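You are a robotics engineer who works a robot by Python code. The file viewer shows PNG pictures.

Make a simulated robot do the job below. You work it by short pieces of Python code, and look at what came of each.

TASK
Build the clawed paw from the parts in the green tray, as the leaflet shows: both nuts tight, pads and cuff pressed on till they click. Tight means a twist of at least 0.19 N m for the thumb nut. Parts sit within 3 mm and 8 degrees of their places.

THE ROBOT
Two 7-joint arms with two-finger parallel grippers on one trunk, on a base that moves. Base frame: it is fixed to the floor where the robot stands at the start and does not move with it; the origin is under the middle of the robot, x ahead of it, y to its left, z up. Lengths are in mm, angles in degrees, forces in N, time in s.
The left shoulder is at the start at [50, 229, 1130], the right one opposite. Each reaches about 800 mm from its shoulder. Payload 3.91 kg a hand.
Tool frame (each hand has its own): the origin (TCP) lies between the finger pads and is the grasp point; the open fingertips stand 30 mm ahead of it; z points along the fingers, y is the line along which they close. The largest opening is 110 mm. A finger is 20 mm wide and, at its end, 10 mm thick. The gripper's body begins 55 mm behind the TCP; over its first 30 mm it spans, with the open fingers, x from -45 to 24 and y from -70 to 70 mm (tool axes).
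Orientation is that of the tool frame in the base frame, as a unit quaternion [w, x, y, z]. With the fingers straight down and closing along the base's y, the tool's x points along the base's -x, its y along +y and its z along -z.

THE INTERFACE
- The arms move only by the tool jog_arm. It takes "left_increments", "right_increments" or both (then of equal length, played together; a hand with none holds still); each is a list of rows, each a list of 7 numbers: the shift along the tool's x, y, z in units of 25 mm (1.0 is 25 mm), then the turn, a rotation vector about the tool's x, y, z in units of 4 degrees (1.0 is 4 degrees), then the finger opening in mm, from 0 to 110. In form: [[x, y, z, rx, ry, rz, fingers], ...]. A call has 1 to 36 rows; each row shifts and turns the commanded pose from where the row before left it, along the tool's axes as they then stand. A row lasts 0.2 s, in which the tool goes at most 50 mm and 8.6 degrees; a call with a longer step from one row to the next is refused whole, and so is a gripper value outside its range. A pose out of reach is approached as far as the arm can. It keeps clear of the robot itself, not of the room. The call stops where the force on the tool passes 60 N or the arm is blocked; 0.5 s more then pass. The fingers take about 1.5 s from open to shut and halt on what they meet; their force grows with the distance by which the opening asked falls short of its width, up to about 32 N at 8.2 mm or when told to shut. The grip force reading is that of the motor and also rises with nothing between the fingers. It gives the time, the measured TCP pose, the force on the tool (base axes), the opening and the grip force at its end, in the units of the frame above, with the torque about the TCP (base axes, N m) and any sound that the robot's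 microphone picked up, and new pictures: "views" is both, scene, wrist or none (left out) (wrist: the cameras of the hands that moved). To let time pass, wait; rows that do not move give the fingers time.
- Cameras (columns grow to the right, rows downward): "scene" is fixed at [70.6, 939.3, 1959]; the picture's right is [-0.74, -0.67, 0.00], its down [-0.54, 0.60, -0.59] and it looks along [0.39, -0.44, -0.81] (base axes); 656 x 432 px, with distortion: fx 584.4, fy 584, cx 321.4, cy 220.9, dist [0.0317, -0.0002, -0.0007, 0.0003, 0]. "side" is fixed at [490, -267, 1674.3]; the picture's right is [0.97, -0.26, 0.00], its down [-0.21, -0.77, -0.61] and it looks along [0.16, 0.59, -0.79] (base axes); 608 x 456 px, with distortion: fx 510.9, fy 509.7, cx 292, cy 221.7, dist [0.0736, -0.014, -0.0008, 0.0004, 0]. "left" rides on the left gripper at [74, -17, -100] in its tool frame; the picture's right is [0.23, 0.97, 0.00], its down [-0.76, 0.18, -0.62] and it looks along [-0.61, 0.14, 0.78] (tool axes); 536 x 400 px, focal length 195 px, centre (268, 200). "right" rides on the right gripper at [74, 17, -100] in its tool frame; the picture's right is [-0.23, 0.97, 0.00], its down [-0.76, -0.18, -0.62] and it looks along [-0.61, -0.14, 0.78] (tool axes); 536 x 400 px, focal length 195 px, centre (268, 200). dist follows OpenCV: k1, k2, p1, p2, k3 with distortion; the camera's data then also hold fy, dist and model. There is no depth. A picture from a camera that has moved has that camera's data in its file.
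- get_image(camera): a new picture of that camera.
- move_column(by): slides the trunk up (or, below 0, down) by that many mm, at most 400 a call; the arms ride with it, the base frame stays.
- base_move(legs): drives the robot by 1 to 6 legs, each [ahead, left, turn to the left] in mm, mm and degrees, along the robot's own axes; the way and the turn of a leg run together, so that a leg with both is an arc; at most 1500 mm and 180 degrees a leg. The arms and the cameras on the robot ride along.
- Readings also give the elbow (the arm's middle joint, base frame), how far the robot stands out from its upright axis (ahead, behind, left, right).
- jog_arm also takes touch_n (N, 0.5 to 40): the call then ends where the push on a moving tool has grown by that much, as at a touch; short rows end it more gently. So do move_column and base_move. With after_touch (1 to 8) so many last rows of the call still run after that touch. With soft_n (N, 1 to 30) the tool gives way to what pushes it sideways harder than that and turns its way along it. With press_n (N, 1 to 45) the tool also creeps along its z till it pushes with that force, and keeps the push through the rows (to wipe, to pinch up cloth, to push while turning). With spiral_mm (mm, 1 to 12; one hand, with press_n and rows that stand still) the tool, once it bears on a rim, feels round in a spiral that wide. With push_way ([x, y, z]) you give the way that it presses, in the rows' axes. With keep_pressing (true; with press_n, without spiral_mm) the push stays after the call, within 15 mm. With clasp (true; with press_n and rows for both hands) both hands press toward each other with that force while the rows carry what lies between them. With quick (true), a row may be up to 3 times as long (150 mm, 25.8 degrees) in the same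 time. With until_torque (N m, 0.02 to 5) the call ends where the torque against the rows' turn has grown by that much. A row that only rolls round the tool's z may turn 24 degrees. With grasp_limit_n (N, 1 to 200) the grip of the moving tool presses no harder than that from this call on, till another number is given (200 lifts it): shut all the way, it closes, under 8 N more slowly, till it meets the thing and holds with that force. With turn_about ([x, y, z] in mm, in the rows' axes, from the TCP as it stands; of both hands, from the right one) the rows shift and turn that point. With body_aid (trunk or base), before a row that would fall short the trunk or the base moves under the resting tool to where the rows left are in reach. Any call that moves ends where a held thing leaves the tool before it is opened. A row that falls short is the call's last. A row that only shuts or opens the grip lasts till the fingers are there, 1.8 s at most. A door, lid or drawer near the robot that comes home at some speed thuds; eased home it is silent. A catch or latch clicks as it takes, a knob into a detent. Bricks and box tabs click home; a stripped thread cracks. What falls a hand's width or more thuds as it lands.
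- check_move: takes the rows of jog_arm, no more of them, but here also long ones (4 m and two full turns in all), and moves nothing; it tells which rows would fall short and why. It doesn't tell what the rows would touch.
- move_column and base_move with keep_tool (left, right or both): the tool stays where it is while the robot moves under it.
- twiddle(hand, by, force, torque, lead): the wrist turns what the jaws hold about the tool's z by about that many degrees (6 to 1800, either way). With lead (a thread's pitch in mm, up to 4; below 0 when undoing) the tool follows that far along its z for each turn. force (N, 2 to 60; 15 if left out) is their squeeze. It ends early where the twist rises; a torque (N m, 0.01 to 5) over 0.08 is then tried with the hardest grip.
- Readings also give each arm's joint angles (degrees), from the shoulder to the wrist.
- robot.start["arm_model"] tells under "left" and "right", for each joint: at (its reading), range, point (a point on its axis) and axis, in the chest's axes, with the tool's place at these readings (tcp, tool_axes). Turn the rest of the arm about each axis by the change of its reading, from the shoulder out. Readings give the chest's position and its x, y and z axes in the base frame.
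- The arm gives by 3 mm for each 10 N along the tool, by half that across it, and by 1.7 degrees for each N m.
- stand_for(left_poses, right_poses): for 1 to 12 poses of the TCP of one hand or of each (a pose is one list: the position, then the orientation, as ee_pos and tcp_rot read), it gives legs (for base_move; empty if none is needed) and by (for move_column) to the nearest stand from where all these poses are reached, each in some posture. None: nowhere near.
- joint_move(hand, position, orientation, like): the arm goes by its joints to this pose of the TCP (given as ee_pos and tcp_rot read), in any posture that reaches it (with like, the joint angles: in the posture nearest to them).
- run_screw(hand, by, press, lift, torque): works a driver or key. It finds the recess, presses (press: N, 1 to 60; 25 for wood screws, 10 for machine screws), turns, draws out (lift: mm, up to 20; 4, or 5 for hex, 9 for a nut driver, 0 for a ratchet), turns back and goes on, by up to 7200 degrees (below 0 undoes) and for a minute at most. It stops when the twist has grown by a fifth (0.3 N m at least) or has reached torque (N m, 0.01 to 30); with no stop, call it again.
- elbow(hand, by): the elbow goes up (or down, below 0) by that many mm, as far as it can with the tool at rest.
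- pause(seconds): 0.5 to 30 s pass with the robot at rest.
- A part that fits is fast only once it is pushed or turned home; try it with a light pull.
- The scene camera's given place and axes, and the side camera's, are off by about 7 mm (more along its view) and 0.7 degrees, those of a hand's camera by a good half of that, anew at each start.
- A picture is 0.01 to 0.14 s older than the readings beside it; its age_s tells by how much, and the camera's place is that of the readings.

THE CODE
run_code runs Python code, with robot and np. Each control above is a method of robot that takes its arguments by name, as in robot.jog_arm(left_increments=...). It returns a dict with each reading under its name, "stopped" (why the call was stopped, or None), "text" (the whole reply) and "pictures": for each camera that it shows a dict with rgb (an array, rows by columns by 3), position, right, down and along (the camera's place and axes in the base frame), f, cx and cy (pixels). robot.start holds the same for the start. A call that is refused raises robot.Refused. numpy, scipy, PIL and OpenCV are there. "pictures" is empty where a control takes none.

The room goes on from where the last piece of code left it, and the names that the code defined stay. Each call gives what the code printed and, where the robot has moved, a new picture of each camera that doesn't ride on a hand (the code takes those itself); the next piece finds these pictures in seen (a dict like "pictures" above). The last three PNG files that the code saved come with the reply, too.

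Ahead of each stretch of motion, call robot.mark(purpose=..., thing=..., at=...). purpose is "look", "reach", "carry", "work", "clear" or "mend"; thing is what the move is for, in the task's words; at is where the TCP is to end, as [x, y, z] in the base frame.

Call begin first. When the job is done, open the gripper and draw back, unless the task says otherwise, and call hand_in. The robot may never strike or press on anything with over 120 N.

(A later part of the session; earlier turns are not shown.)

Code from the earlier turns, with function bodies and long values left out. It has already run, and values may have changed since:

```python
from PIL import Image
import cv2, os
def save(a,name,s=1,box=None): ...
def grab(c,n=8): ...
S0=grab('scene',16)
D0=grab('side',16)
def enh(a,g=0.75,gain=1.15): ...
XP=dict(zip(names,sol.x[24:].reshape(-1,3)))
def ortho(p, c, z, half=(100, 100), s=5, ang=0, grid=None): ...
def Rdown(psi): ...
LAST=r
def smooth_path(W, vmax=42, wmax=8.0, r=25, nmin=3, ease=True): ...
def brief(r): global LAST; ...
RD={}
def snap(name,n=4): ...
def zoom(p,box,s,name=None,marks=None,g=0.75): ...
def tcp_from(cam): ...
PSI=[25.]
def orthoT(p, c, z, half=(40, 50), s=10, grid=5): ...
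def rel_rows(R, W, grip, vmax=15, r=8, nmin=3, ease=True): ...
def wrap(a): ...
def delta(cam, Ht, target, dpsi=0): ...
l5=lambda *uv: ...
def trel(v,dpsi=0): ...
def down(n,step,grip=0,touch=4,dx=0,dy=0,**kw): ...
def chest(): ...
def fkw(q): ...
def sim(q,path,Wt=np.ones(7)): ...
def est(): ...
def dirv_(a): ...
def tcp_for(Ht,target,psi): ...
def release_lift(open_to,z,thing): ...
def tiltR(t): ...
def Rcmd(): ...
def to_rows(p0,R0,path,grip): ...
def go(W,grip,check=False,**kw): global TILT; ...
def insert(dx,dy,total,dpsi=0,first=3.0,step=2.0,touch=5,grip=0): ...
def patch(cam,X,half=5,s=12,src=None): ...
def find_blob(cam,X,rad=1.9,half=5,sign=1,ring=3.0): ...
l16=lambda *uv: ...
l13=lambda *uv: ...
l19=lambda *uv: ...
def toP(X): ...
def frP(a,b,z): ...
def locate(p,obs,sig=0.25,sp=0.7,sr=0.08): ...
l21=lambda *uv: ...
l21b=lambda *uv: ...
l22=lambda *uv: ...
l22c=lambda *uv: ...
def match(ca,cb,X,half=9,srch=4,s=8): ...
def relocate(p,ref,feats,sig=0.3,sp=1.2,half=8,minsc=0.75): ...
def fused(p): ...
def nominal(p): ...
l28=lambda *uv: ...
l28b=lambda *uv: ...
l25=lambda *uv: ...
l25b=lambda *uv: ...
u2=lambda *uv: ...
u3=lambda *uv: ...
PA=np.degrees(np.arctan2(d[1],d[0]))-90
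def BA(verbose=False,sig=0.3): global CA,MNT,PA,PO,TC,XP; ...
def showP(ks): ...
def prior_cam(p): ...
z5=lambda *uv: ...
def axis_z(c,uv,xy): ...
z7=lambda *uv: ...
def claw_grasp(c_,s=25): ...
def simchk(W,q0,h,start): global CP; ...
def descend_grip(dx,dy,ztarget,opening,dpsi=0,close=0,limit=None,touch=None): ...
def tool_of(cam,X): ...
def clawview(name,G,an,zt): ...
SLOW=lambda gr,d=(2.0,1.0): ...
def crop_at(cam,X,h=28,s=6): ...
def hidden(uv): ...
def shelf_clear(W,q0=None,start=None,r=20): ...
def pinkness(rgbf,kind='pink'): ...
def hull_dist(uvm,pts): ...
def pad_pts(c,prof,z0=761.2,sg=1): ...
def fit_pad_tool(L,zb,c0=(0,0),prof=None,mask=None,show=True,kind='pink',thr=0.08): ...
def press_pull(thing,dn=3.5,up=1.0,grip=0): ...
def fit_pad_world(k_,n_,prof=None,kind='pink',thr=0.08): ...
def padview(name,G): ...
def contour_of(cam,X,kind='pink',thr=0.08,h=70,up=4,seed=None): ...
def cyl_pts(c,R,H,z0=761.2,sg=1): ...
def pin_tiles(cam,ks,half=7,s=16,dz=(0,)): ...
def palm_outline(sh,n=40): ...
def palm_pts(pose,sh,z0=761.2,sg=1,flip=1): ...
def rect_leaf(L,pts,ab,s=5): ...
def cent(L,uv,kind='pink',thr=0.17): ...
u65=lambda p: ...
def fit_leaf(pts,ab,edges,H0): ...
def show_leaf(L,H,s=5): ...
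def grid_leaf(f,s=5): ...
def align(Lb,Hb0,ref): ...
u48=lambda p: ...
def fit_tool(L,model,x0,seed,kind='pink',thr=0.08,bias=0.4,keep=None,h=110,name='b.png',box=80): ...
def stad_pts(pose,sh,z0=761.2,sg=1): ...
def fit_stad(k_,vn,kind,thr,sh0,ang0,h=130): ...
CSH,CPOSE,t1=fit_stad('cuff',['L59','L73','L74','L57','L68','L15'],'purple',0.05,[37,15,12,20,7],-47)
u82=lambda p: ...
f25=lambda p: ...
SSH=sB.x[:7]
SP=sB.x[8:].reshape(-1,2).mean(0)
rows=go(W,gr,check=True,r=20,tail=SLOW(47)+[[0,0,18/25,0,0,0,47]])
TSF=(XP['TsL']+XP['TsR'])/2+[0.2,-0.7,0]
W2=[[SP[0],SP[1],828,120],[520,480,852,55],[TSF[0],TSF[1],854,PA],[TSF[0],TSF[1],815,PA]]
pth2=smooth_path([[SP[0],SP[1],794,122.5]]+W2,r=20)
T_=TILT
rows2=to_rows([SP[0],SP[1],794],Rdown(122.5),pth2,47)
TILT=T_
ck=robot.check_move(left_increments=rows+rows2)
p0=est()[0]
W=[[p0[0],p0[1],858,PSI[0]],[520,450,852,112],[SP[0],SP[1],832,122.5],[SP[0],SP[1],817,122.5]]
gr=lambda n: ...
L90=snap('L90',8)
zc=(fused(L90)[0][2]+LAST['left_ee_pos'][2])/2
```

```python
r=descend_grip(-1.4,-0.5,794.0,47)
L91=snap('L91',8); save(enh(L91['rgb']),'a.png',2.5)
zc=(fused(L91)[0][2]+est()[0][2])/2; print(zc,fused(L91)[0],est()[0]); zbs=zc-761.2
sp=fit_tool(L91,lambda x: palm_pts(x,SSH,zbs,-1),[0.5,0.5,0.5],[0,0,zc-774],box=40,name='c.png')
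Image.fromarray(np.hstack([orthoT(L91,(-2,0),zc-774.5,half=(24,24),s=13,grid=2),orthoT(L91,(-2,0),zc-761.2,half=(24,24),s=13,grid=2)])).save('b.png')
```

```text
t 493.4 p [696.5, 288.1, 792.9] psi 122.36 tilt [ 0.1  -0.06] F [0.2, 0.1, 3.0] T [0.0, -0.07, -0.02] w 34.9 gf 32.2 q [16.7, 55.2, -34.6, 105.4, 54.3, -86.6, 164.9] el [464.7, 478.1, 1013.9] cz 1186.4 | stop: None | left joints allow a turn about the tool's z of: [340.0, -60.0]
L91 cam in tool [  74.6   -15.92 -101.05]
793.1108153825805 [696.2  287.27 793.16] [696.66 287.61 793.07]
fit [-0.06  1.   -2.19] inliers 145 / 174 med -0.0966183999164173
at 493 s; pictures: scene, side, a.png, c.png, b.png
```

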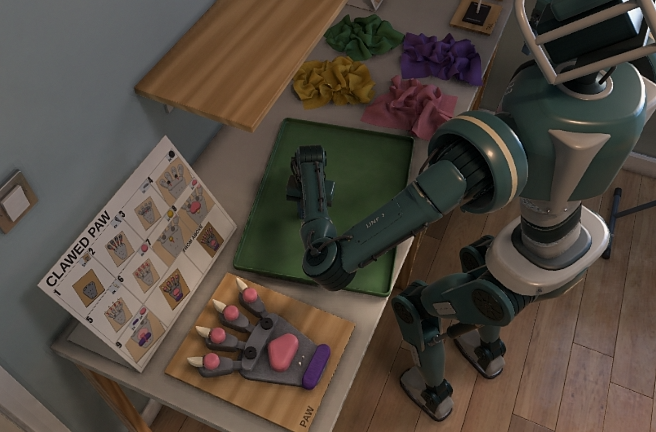

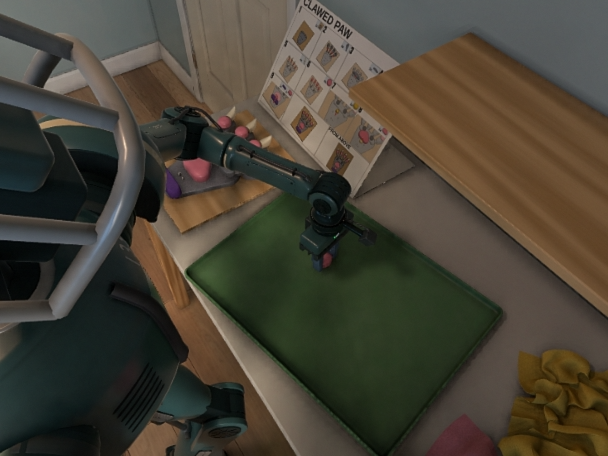

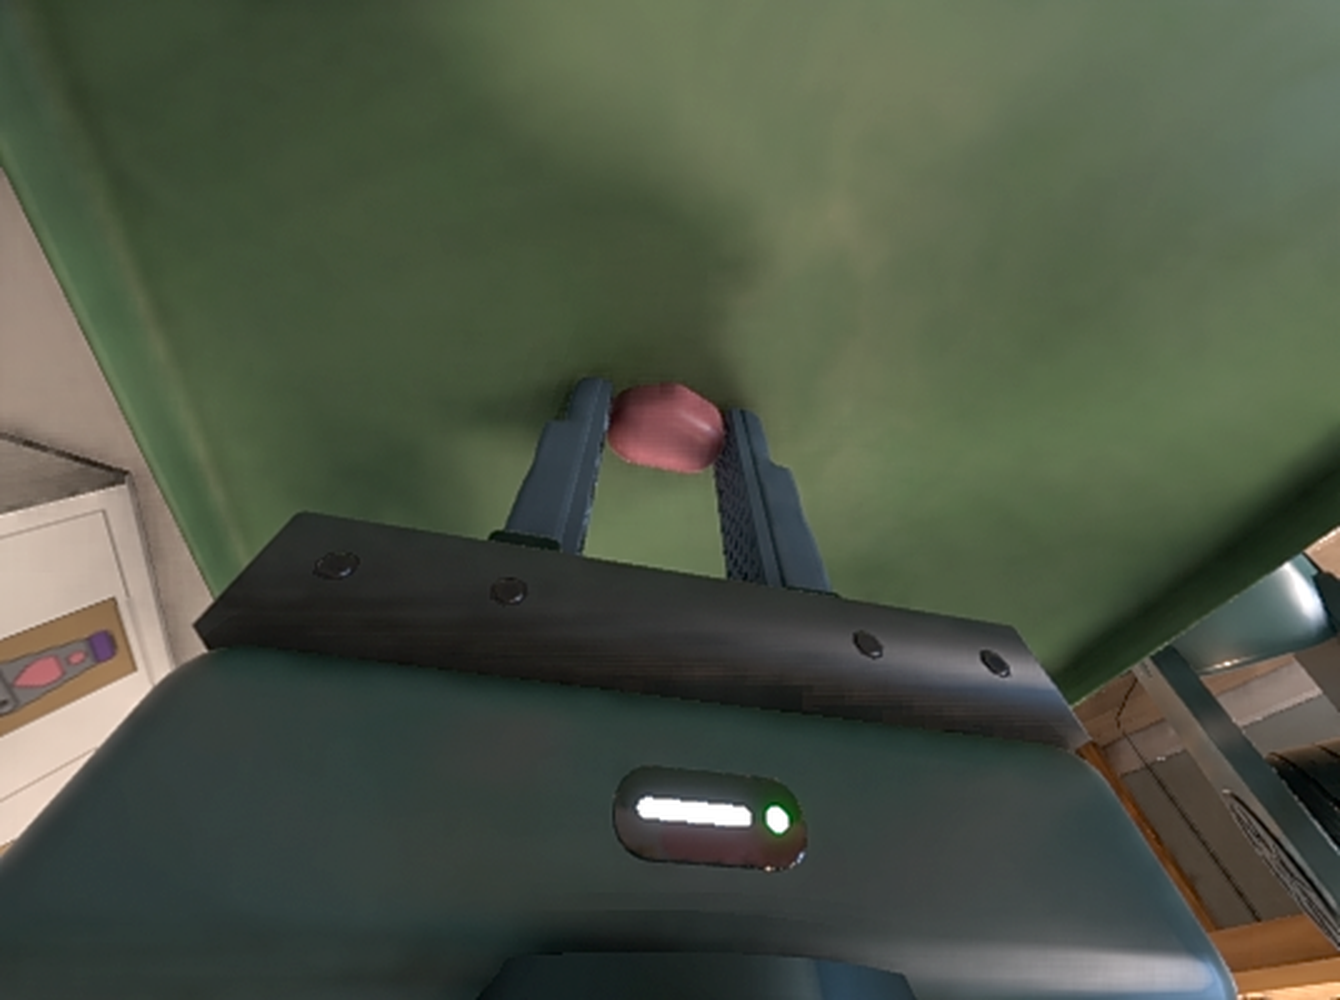

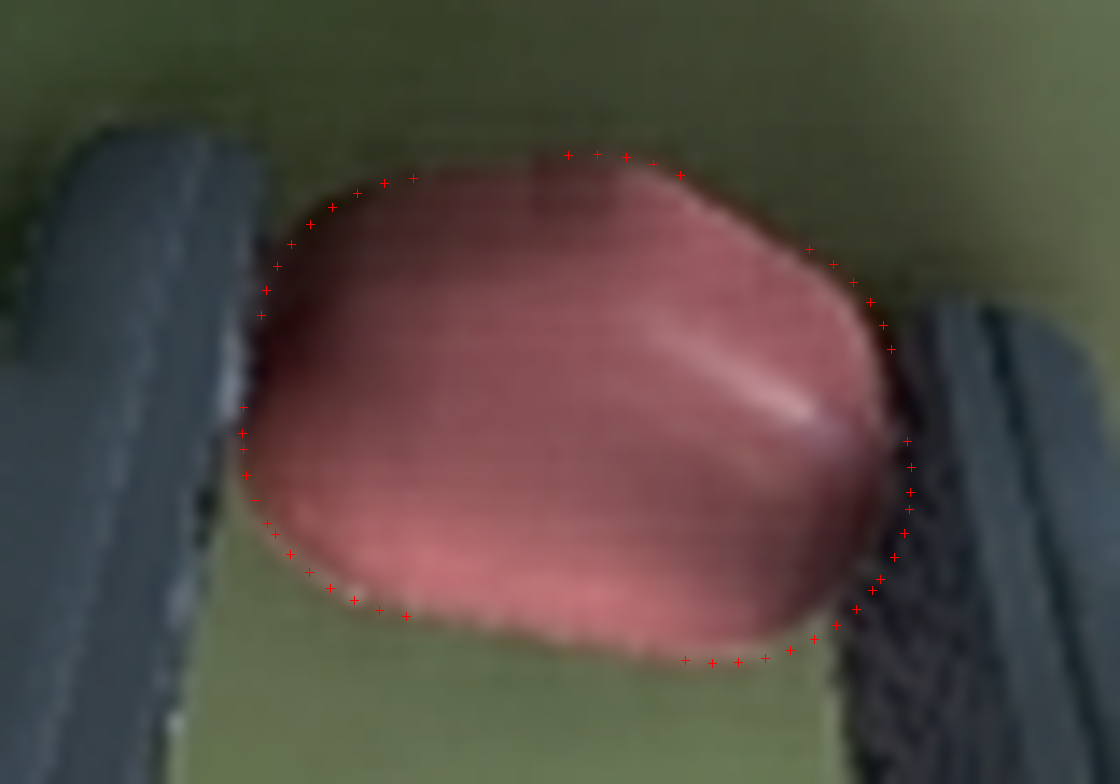

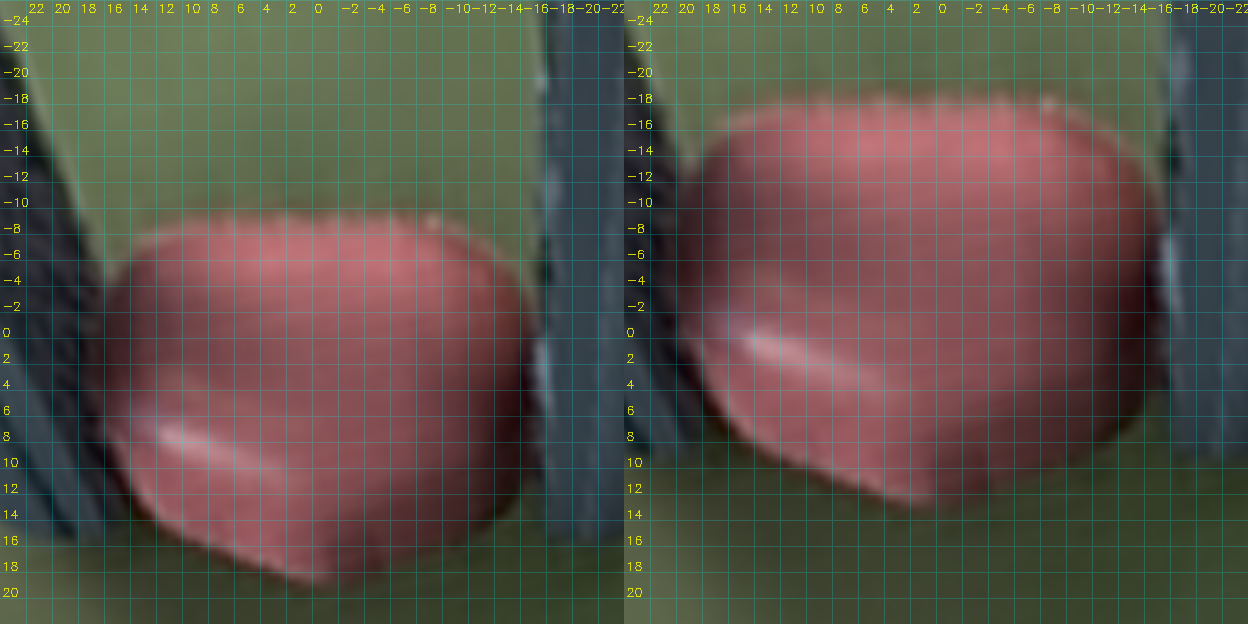

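```python
SH=np.array([-0.1,0.4,31.9]); ps=PA-0.5
c80=prior_cam(RD['L80']); p80,R80=tcp_from(c80)
TS80=p80+R80@[0.45,0.1,34.7]-40.9*dirv_(PA); print(TS80,TSF)
xy=tcp_for(SH,(TS80+TSF)/2,ps); print(xy)
p0=est()[0]
W=[[p0[0]-1,p0[1]+1,828,120],[520,480,852,55],[xy[0],xy[1],856,ps],[xy[0],xy[1],832,ps]]
rows=go(W,0,check=True,r=18,tail=SLOW(0))
if 'every row is in reach' in robot.check_move(left_increments=rows)['text']:
    robot.mark(purpose='carry',thing='small pad',at=[float(xy[0]),float(xy[1]),813.3])
    r=go(W,0,r=18,tail=SLOW(0))
    L92=snap('L92',8); save(enh(L92['rgb']),'a.png',2.5)
    P_,R_=fused(L92); print(P_,est()[0]); c92=prior_cam(L92)
    print(tool_of(c92,TS80),tool_of(c92,TSF))
    Image.fromarray(np.hstack([ortho(c,frP(-115,35,0),769,half=(100,65),s=3.3,ang=PA,grid=10) for c in (c92,c80)])).save('b.png')
```

```text
[437.01 587.32 782.7 ] [437.61 587.13 789.97]
[437.34 586.82]
18 every row is in reach
t 497.3 p [437.3, 586.7, 828.8] psi 18.64 tilt [-0.23 -0.04] F [0.0, -0.1, -0.8] T [0.04, 0.04, 0.01] w 34.9 gf 31.9 q [25.1, 117.9, -99.4, 108.3, 114.7, -18.5, -1.3] el [349.4, 534.0, 1304.2] cz 1186.5 | stop: None | left joints allow a turn about the tool's z of: [180.0, -210.0]
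L92 cam in tool [  74.49  -17.15 -100.42]
[436.88 586.59 828.77] [437.41 586.74 828.54]
[-0.49  0.61 46.06] [-0.97  0.25 38.79]
at 497 s; pictures: scene, side, a.png, b.png
```

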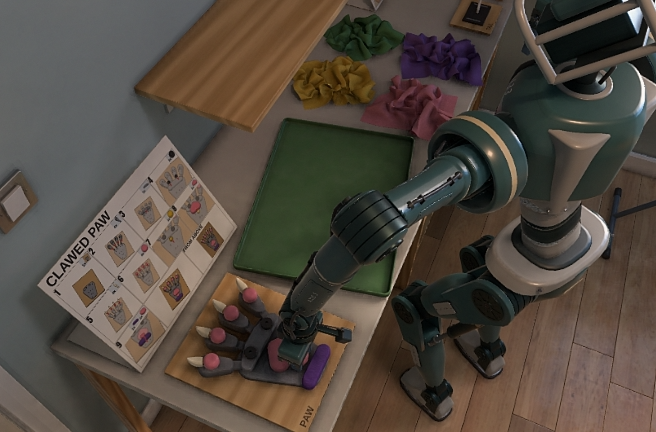

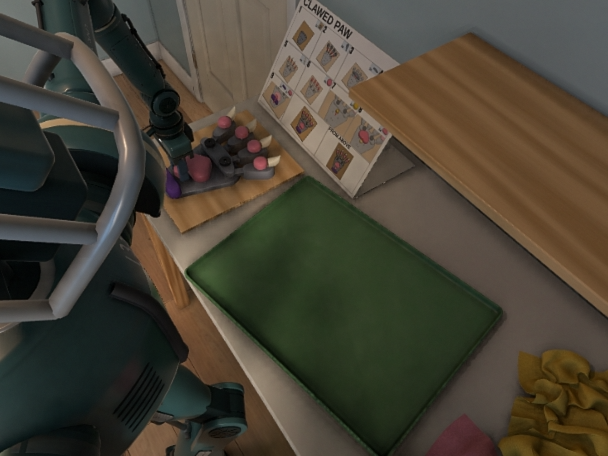

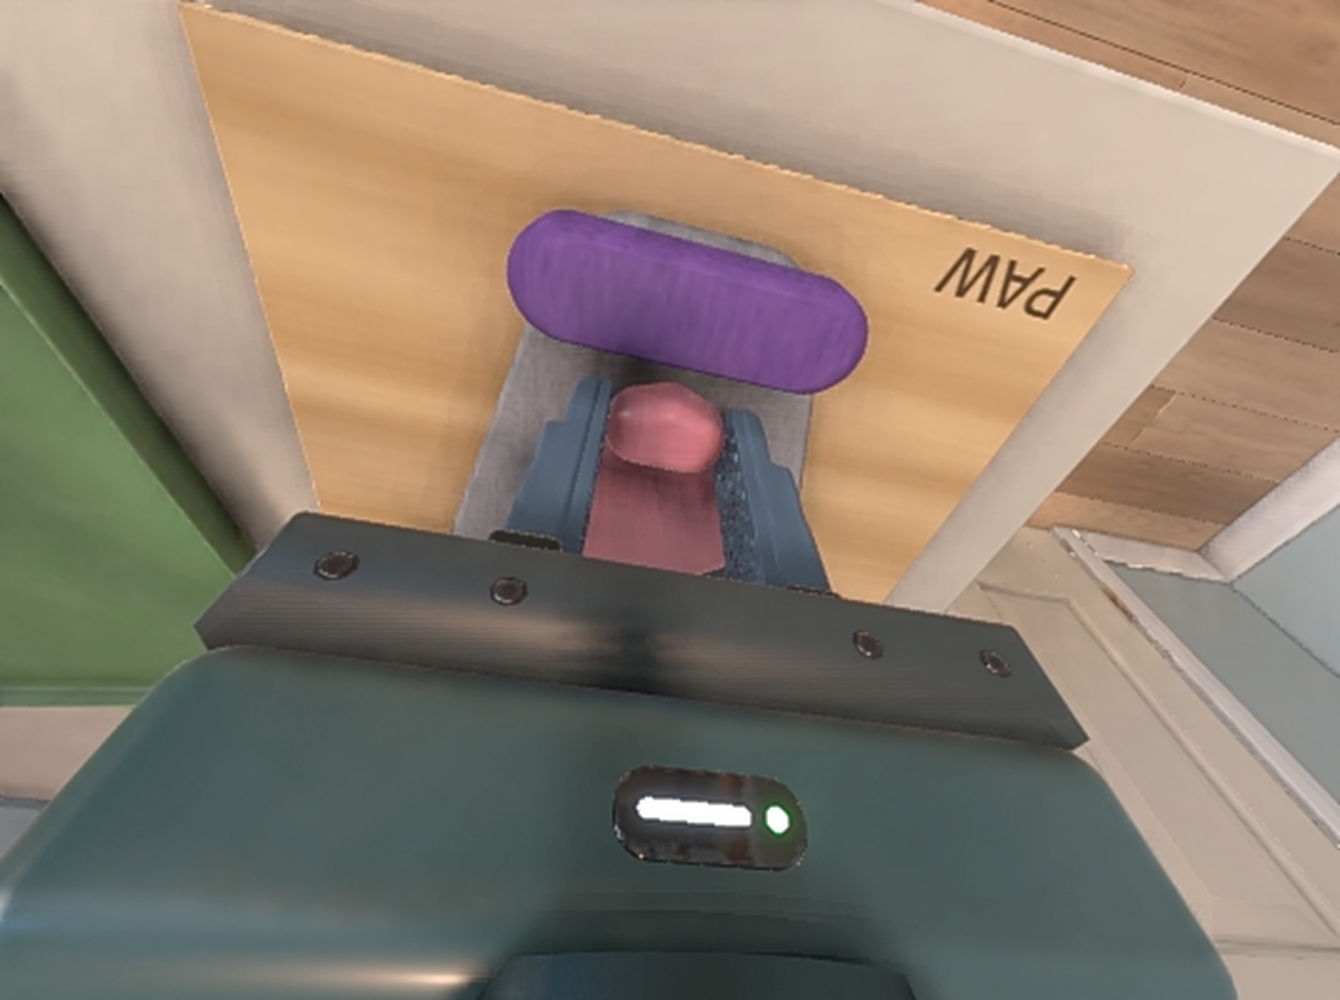

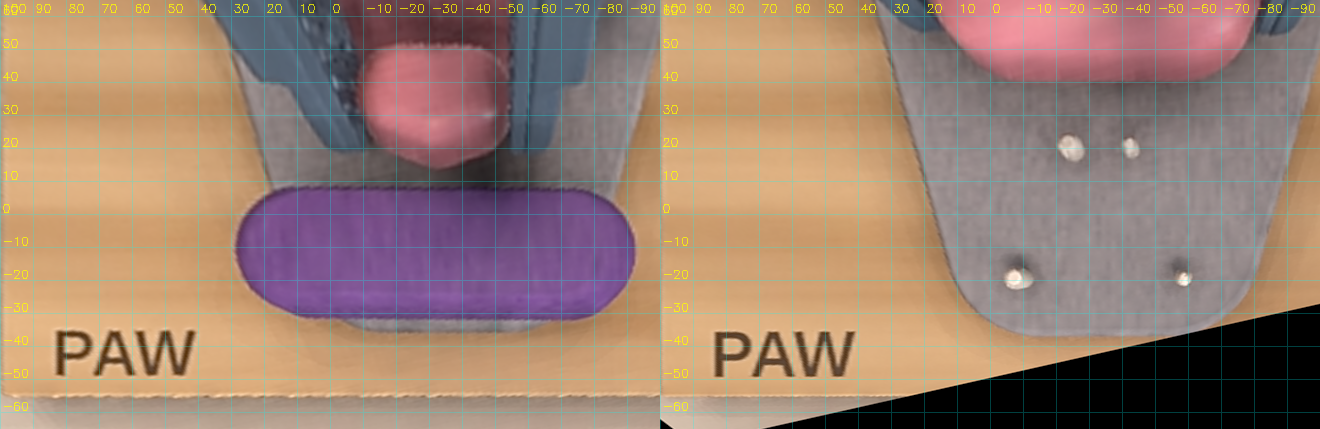

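```python
for b_ in (112,98,84):
    print(match(c80,c92,frP(-157,b_,768.6),half=10), match(prior_cam(RD['L79']),c92,frP(-157,b_,768.6),half=10))
for zb_ in (828.7-781.2,828.7-782.2):
    cp=fit_tool(L92,lambda x: stad_pts(x,CSH,zb_,-1),[35,0.5,90],[35,0,28],kind='purple',thr=0.08,box=85,name='c.png')
    a=np.radians(cp[2]-90); print('Ts centre in tool',cp[:2]-35*np.array([np.cos(a),np.sin(a)]))
sp=fit_tool(L92,lambda x: palm_pts(x,SSH,31.9,-1),[0.5,0.5,0.5],[0,0,20],box=40,name=None,thr=0.12,keep=lambda ct: ct[:,1]<176)
Image.fromarray(np.hstack([orthoT(L92,(-2,0),31.9-13.3,half=(24,24),s=13,grid=2),orthoT(L92,(-2,0),31.9,half=(24,24),s=13,grid=2)])).save('b.png')
```

```text
(array([ 0.5 , -0.25]), 0.99) (array([-0.  ,  0.38]), 0.99)
(array([ 0.5 , -0.25]), 0.99) (array([-0.  ,  0.38]), 0.99)
(array([ 0.5 , -0.12]), 0.99) (array([-0.  ,  0.25]), 0.99)
fit [33.49 -0.08 89.68] inliers 325 / 438 med -0.21456598541024408
Ts centre in tool [-1.5   0.12]
fit [33.77 -0.64 89.24] inliers 283 / 438 med -0.22832322190437326
Ts centre in tool [-1.22 -0.18]
fit [0.35 0.5  4.84] inliers 86 / 99 med -0.042025069529381676
at 497 s; pictures: c.png, b.png
```

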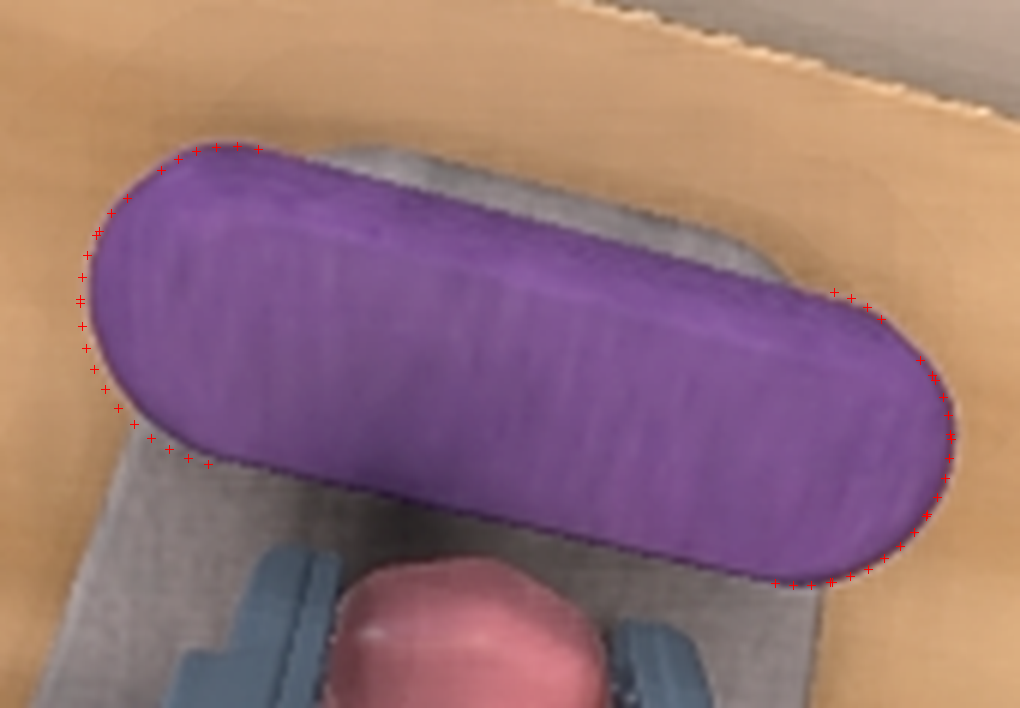

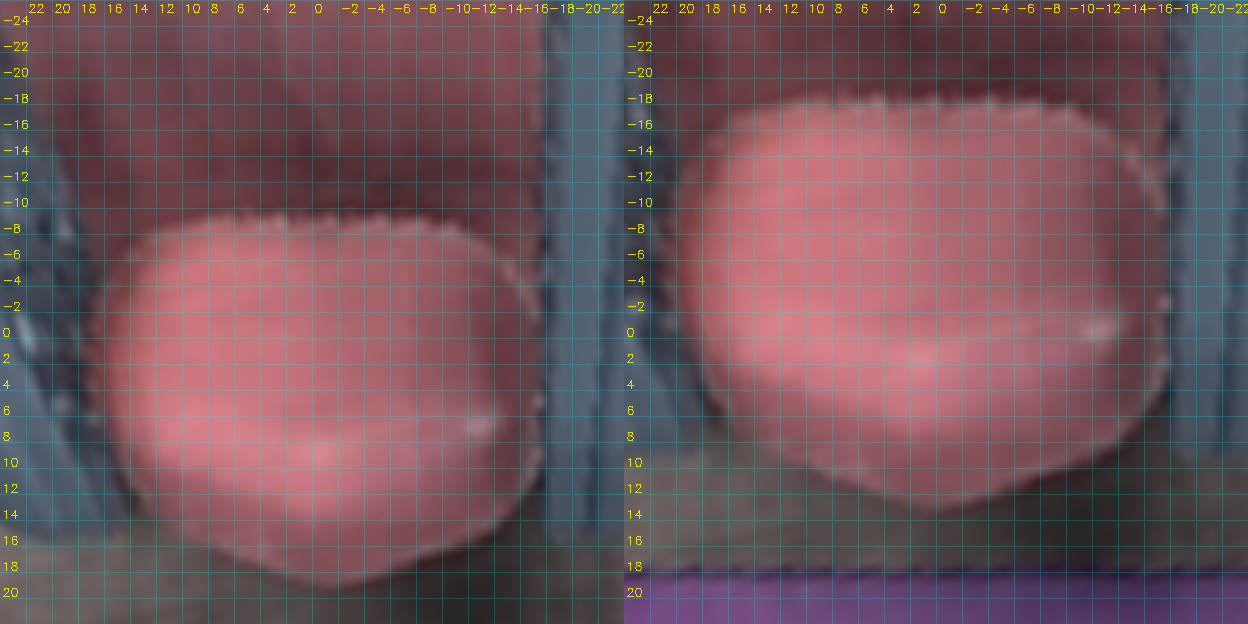

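```python
robot.mark(purpose='work',thing='small pad',at=[float(xy[0]),float(xy[1]),813.3])
r=insert(-0.85,0.0,19,first=3,step=2,touch=6)
print(est()[0])
L93=snap('L93',8); save(enh(L93['rgb']),'a.png',2.5); c93=prior_cam(L93); print(fused(L93)[0])
```

```text
t 500.0 p [438.3, 587.1, 814.9] psi 18.64 tilt [-0.11 -0.02] F [0.5, 2.2, -0.3] T [-0.05, -0.01, 0.08] w 34.9 gf 31.5 q [24.6, 115.2, -100.1, 106.6, 114.1, -16.8, -0.4] el [354.5, 537.7, 1287.5] cz 1186.5 | stop: stopped in row 11 (left hand): the force on the tool changed by as much as was asked; the commanded pose now lies on the row's line, as far along as the tool got | left joints allow a turn about the tool's z of: [180.0, -210.0] / heard: snap / stopped in row 11 (left hand): the force on the tool changed by as much as was asked; the commanded pose now lies on the row's line, as far along as the tool got
[438.47 587.16 814.3 ]
L93 cam in tool [ 75.8  -16.99 -99.16]
[437.24 586.85 814.24]
at 500 s; pictures: scene, side, a.png
```

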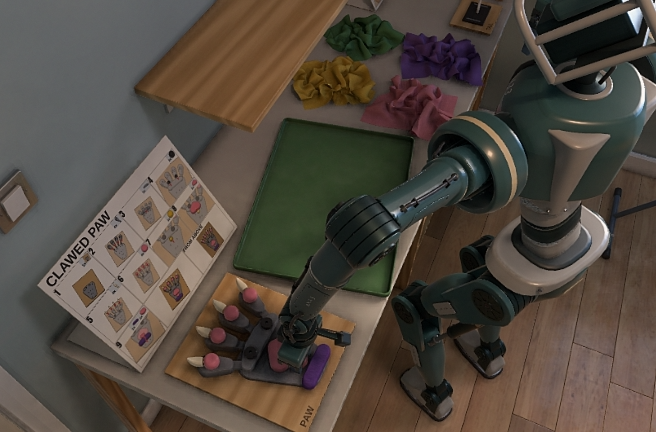

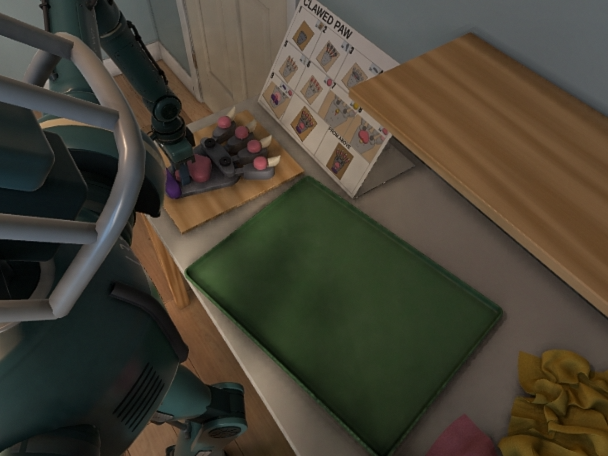

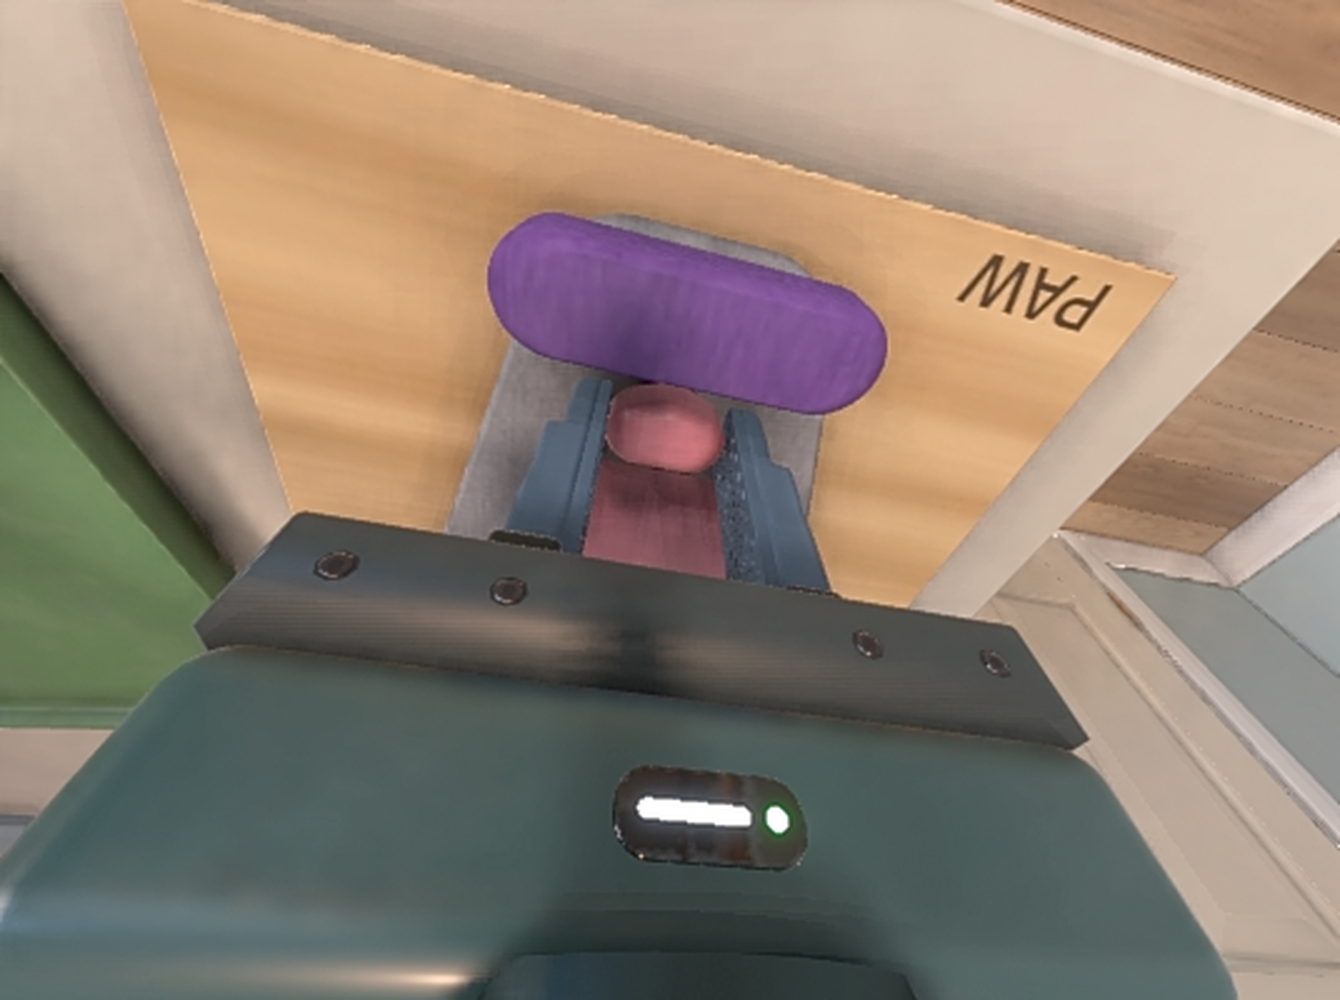

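```python
r=press_pull('small pad',dn=4.5,up=1.6)
if r['left_contact_force'][2]<-1.8:
    p0=est()[0]
    W=[[p0[0],p0[1],880,PSI[0]],[410,590,955,PSI[0]]]
    gr=lambda n:[46,46,70]+[110]*(n-3)
    rows=go(W,gr,check=True,r=25)
    if 'every row is in reach' in robot.check_move(left_increments=rows)['text']:
        robot.mark(purpose='clear',thing='small pad',at=[410,590,955])
        brief(robot.jog_arm(left_increments=[[0,0,0,0,0,0,46]],views='none'))
        r=go(W,gr,r=25)
        L94=snap('L94',8); save(enh(L94['rgb']),'a.png',2.5); c94=prior_cam(L94)
        Image.fromarray(ortho(c94,frP(-10,0,0),802,half=(130,160),s=3.5,ang=PA,grid=20)).save('b.png')
```

```text
t 500.8 p [438.3, 587.0, 814.8] psi 18.89 tilt [0.17 0.38] F [-0.6, 5.0, 10.7] T [-0.17, 0.01, -0.03] w 34.9 gf 32.1 q [24.3, 115.1, -100.0, 106.6, 113.7, -16.5, 0.1] el [354.6, 538.5, 1289.4] cz 1186.6 | stop: None | left joints allow a turn about the tool's z of: [180.0, -210.0]
t 501.9 p [438.3, 587.0, 814.8] psi 18.89 tilt [0.08 0.24] F [-1.9, 3.3, -4.7] T [0.02, -0.06, -0.01] w 34.9 gf 31.5 q [24.1, 115.2, -99.8, 106.9, 113.5, -16.5, 0.5] el [356.7, 534.9, 1289.4] cz 1187.2 | stop: None | left joints allow a turn about the tool's z of: [180.0, -210.0]
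6 every row is in reach
t 503.4 p [438.3, 586.9, 814.8] psi 18.89 tilt [0.08 0.24] F [0.4, 0.0, 0.1] T [0.04, 0.03, -0.02] w 45.7 gf 0.0 q [24.4, 115.2, -100.0, 106.7, 113.8, -16.6, 0.1] el [355.6, 541.5, 1287.6] cz 1187.0 | stop: None | left joints allow a turn about the tool's z of: [180.0, -210.0]
t 505.0 p [407.2, 589.7, 955.7] psi 18.30 tilt [-0.02  0.11] F [0.4, -0.4, 0.4] T [-0.02, -0.01, -0.02] w 110.0 gf 0.1 q [34.0, 142.2, -95.7, 117.5, 122.5, -36.9, -15.1] el [259.7, 466.7, 1379.5] cz 1187.0 | stop: None | left joints allow a turn about the tool's z of: [170.0, -220.0]
L94 cam in tool [ 74.27 -17.78 -98.96]
at 505 s; pictures: scene, side, a.png, b.png
```

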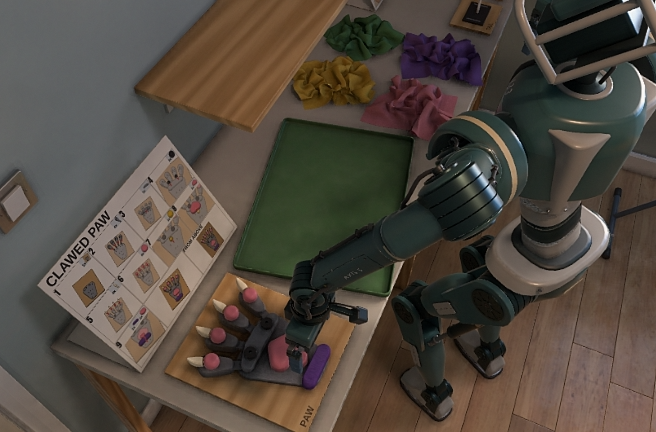

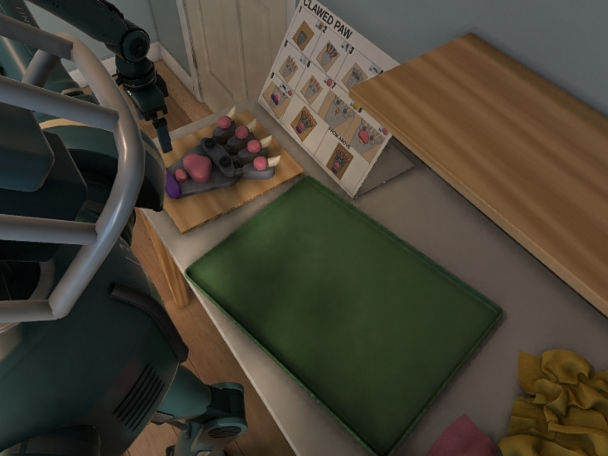

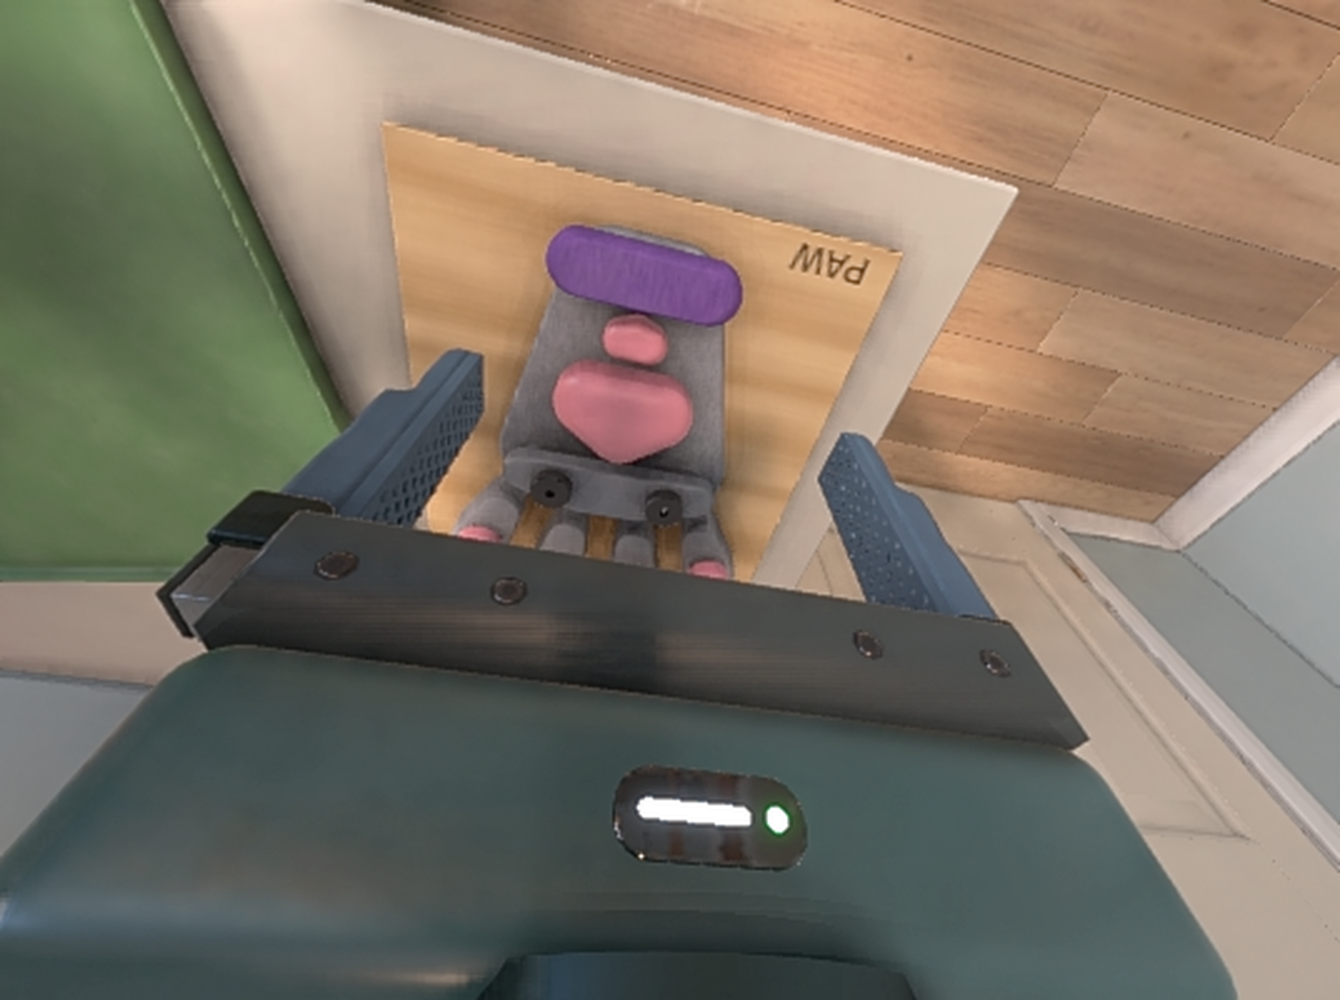

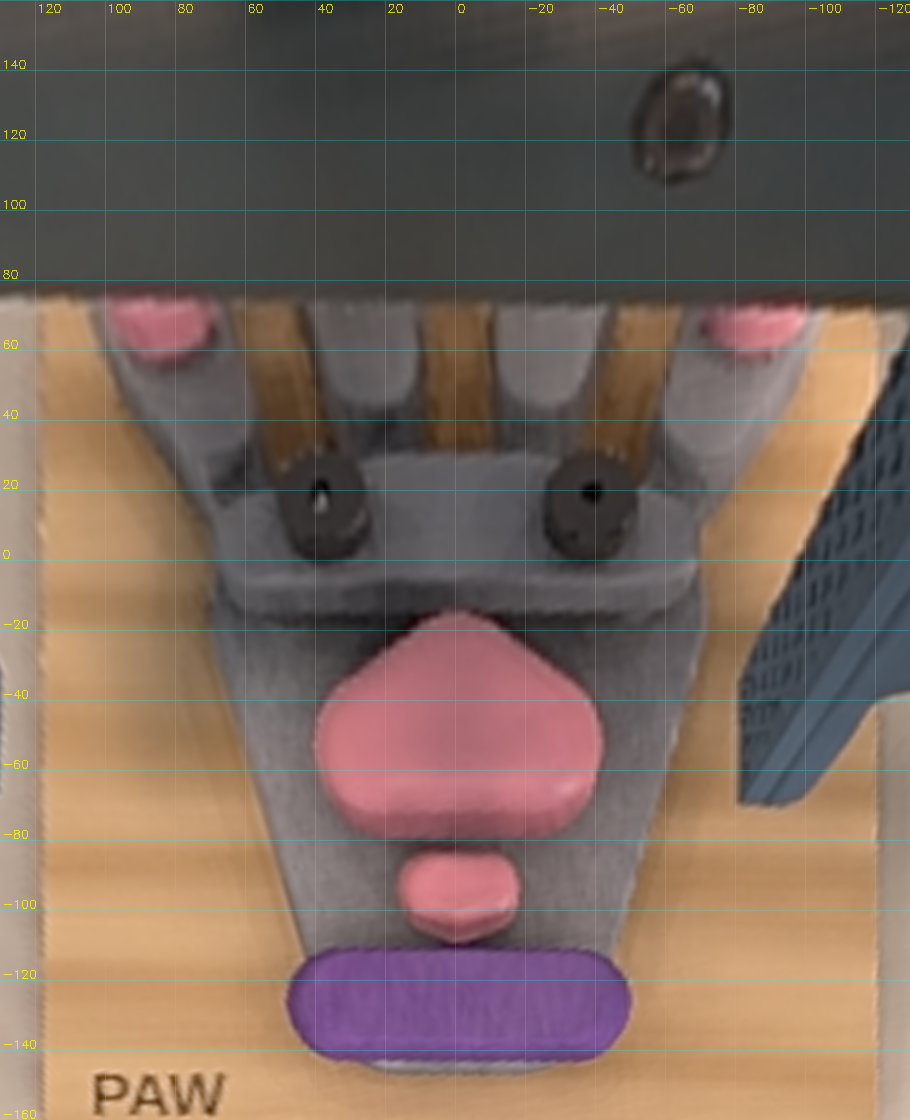

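```python
SF=grab('scene',8); DF=grab('side',8)
def dif(a,b):
    A=a['rgb'].astype(np.float32); B=b['rgb'].astype(np.float32); B*=np.median(A)/np.median(B)
    return np.clip(np.abs(A-B)*3,0,255).astype(np.uint8)
Image.fromarray(np.vstack([np.hstack([enh(S0['rgb']),enh(SF['rgb'])]),np.hstack([dif(S0,SF),cv2.resize(dif(D0,DF),(656,432))])])).save('a.png')
Image.fromarray(np.hstack([zoom(SF,(160,265,360,415),4),zoom(DF,(150,90,300,240),4)])).save('b.png')
```

```text
at 505 s; pictures: a.png, b.png
```

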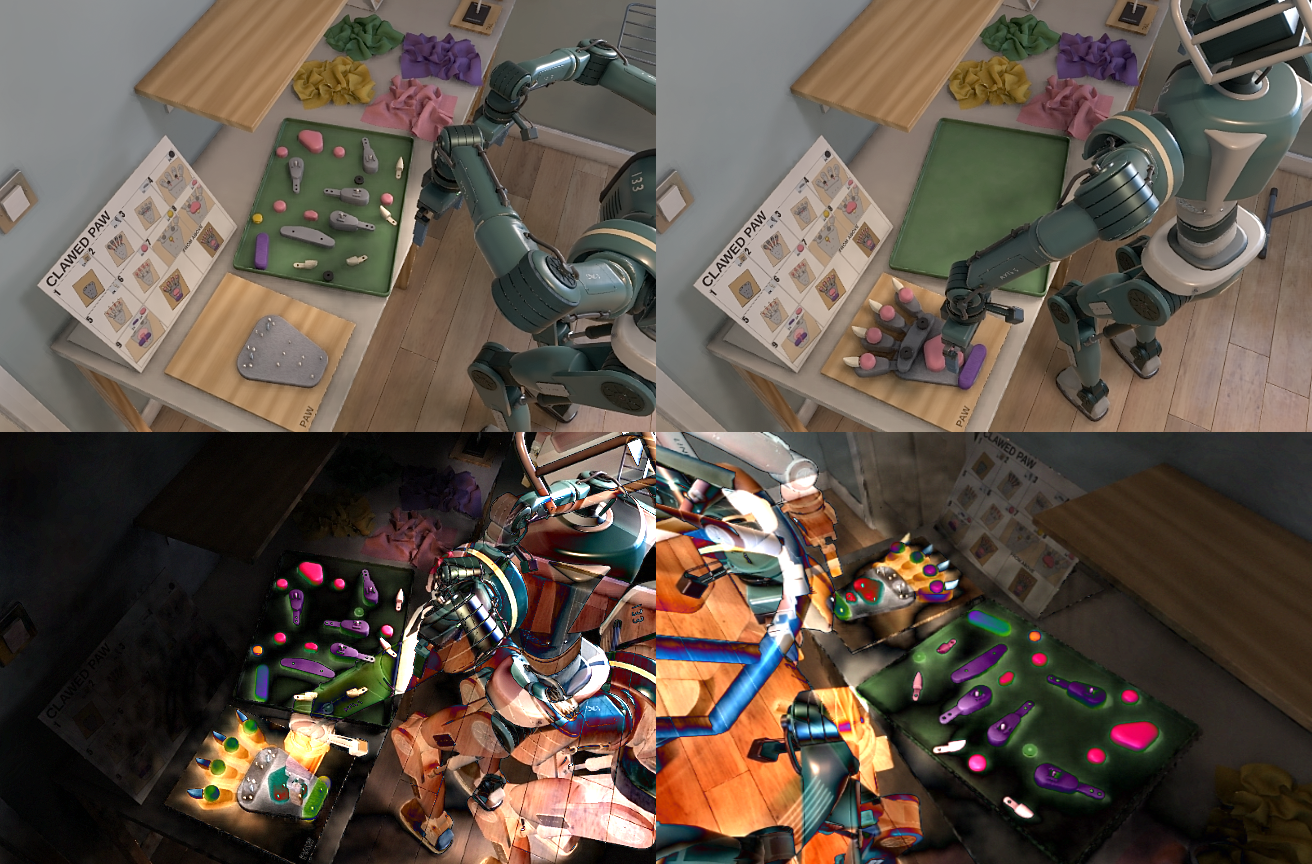

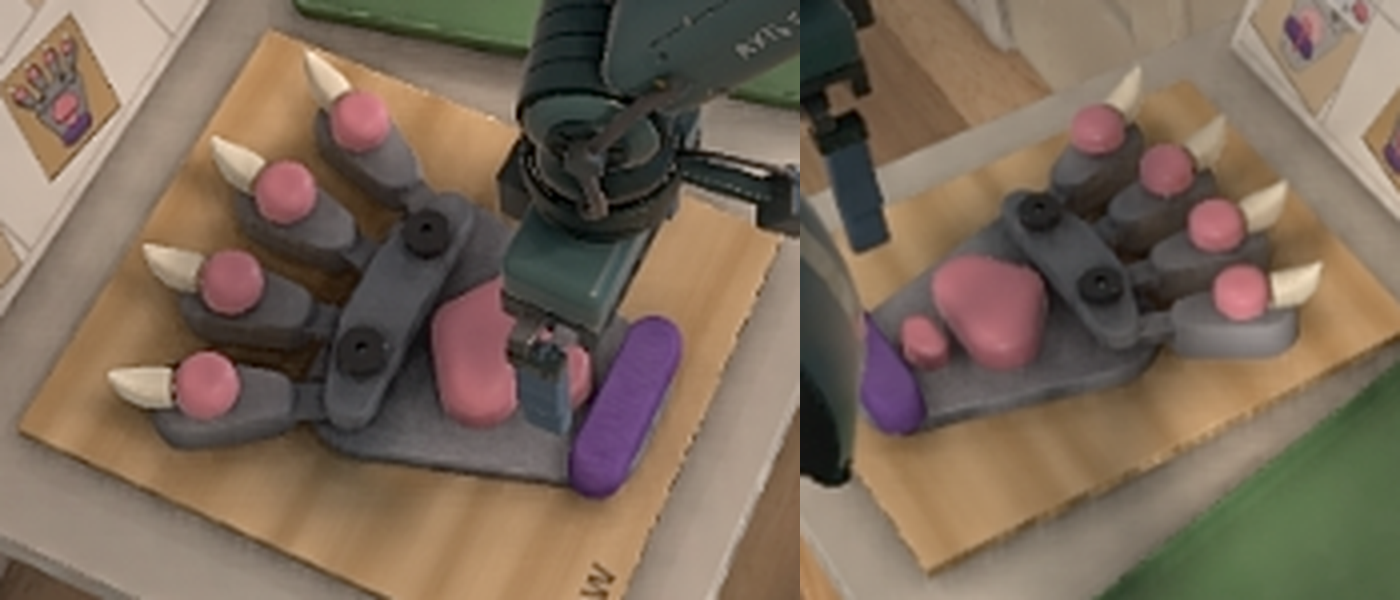

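Request:
hand_in()

```text
Handed in.
```

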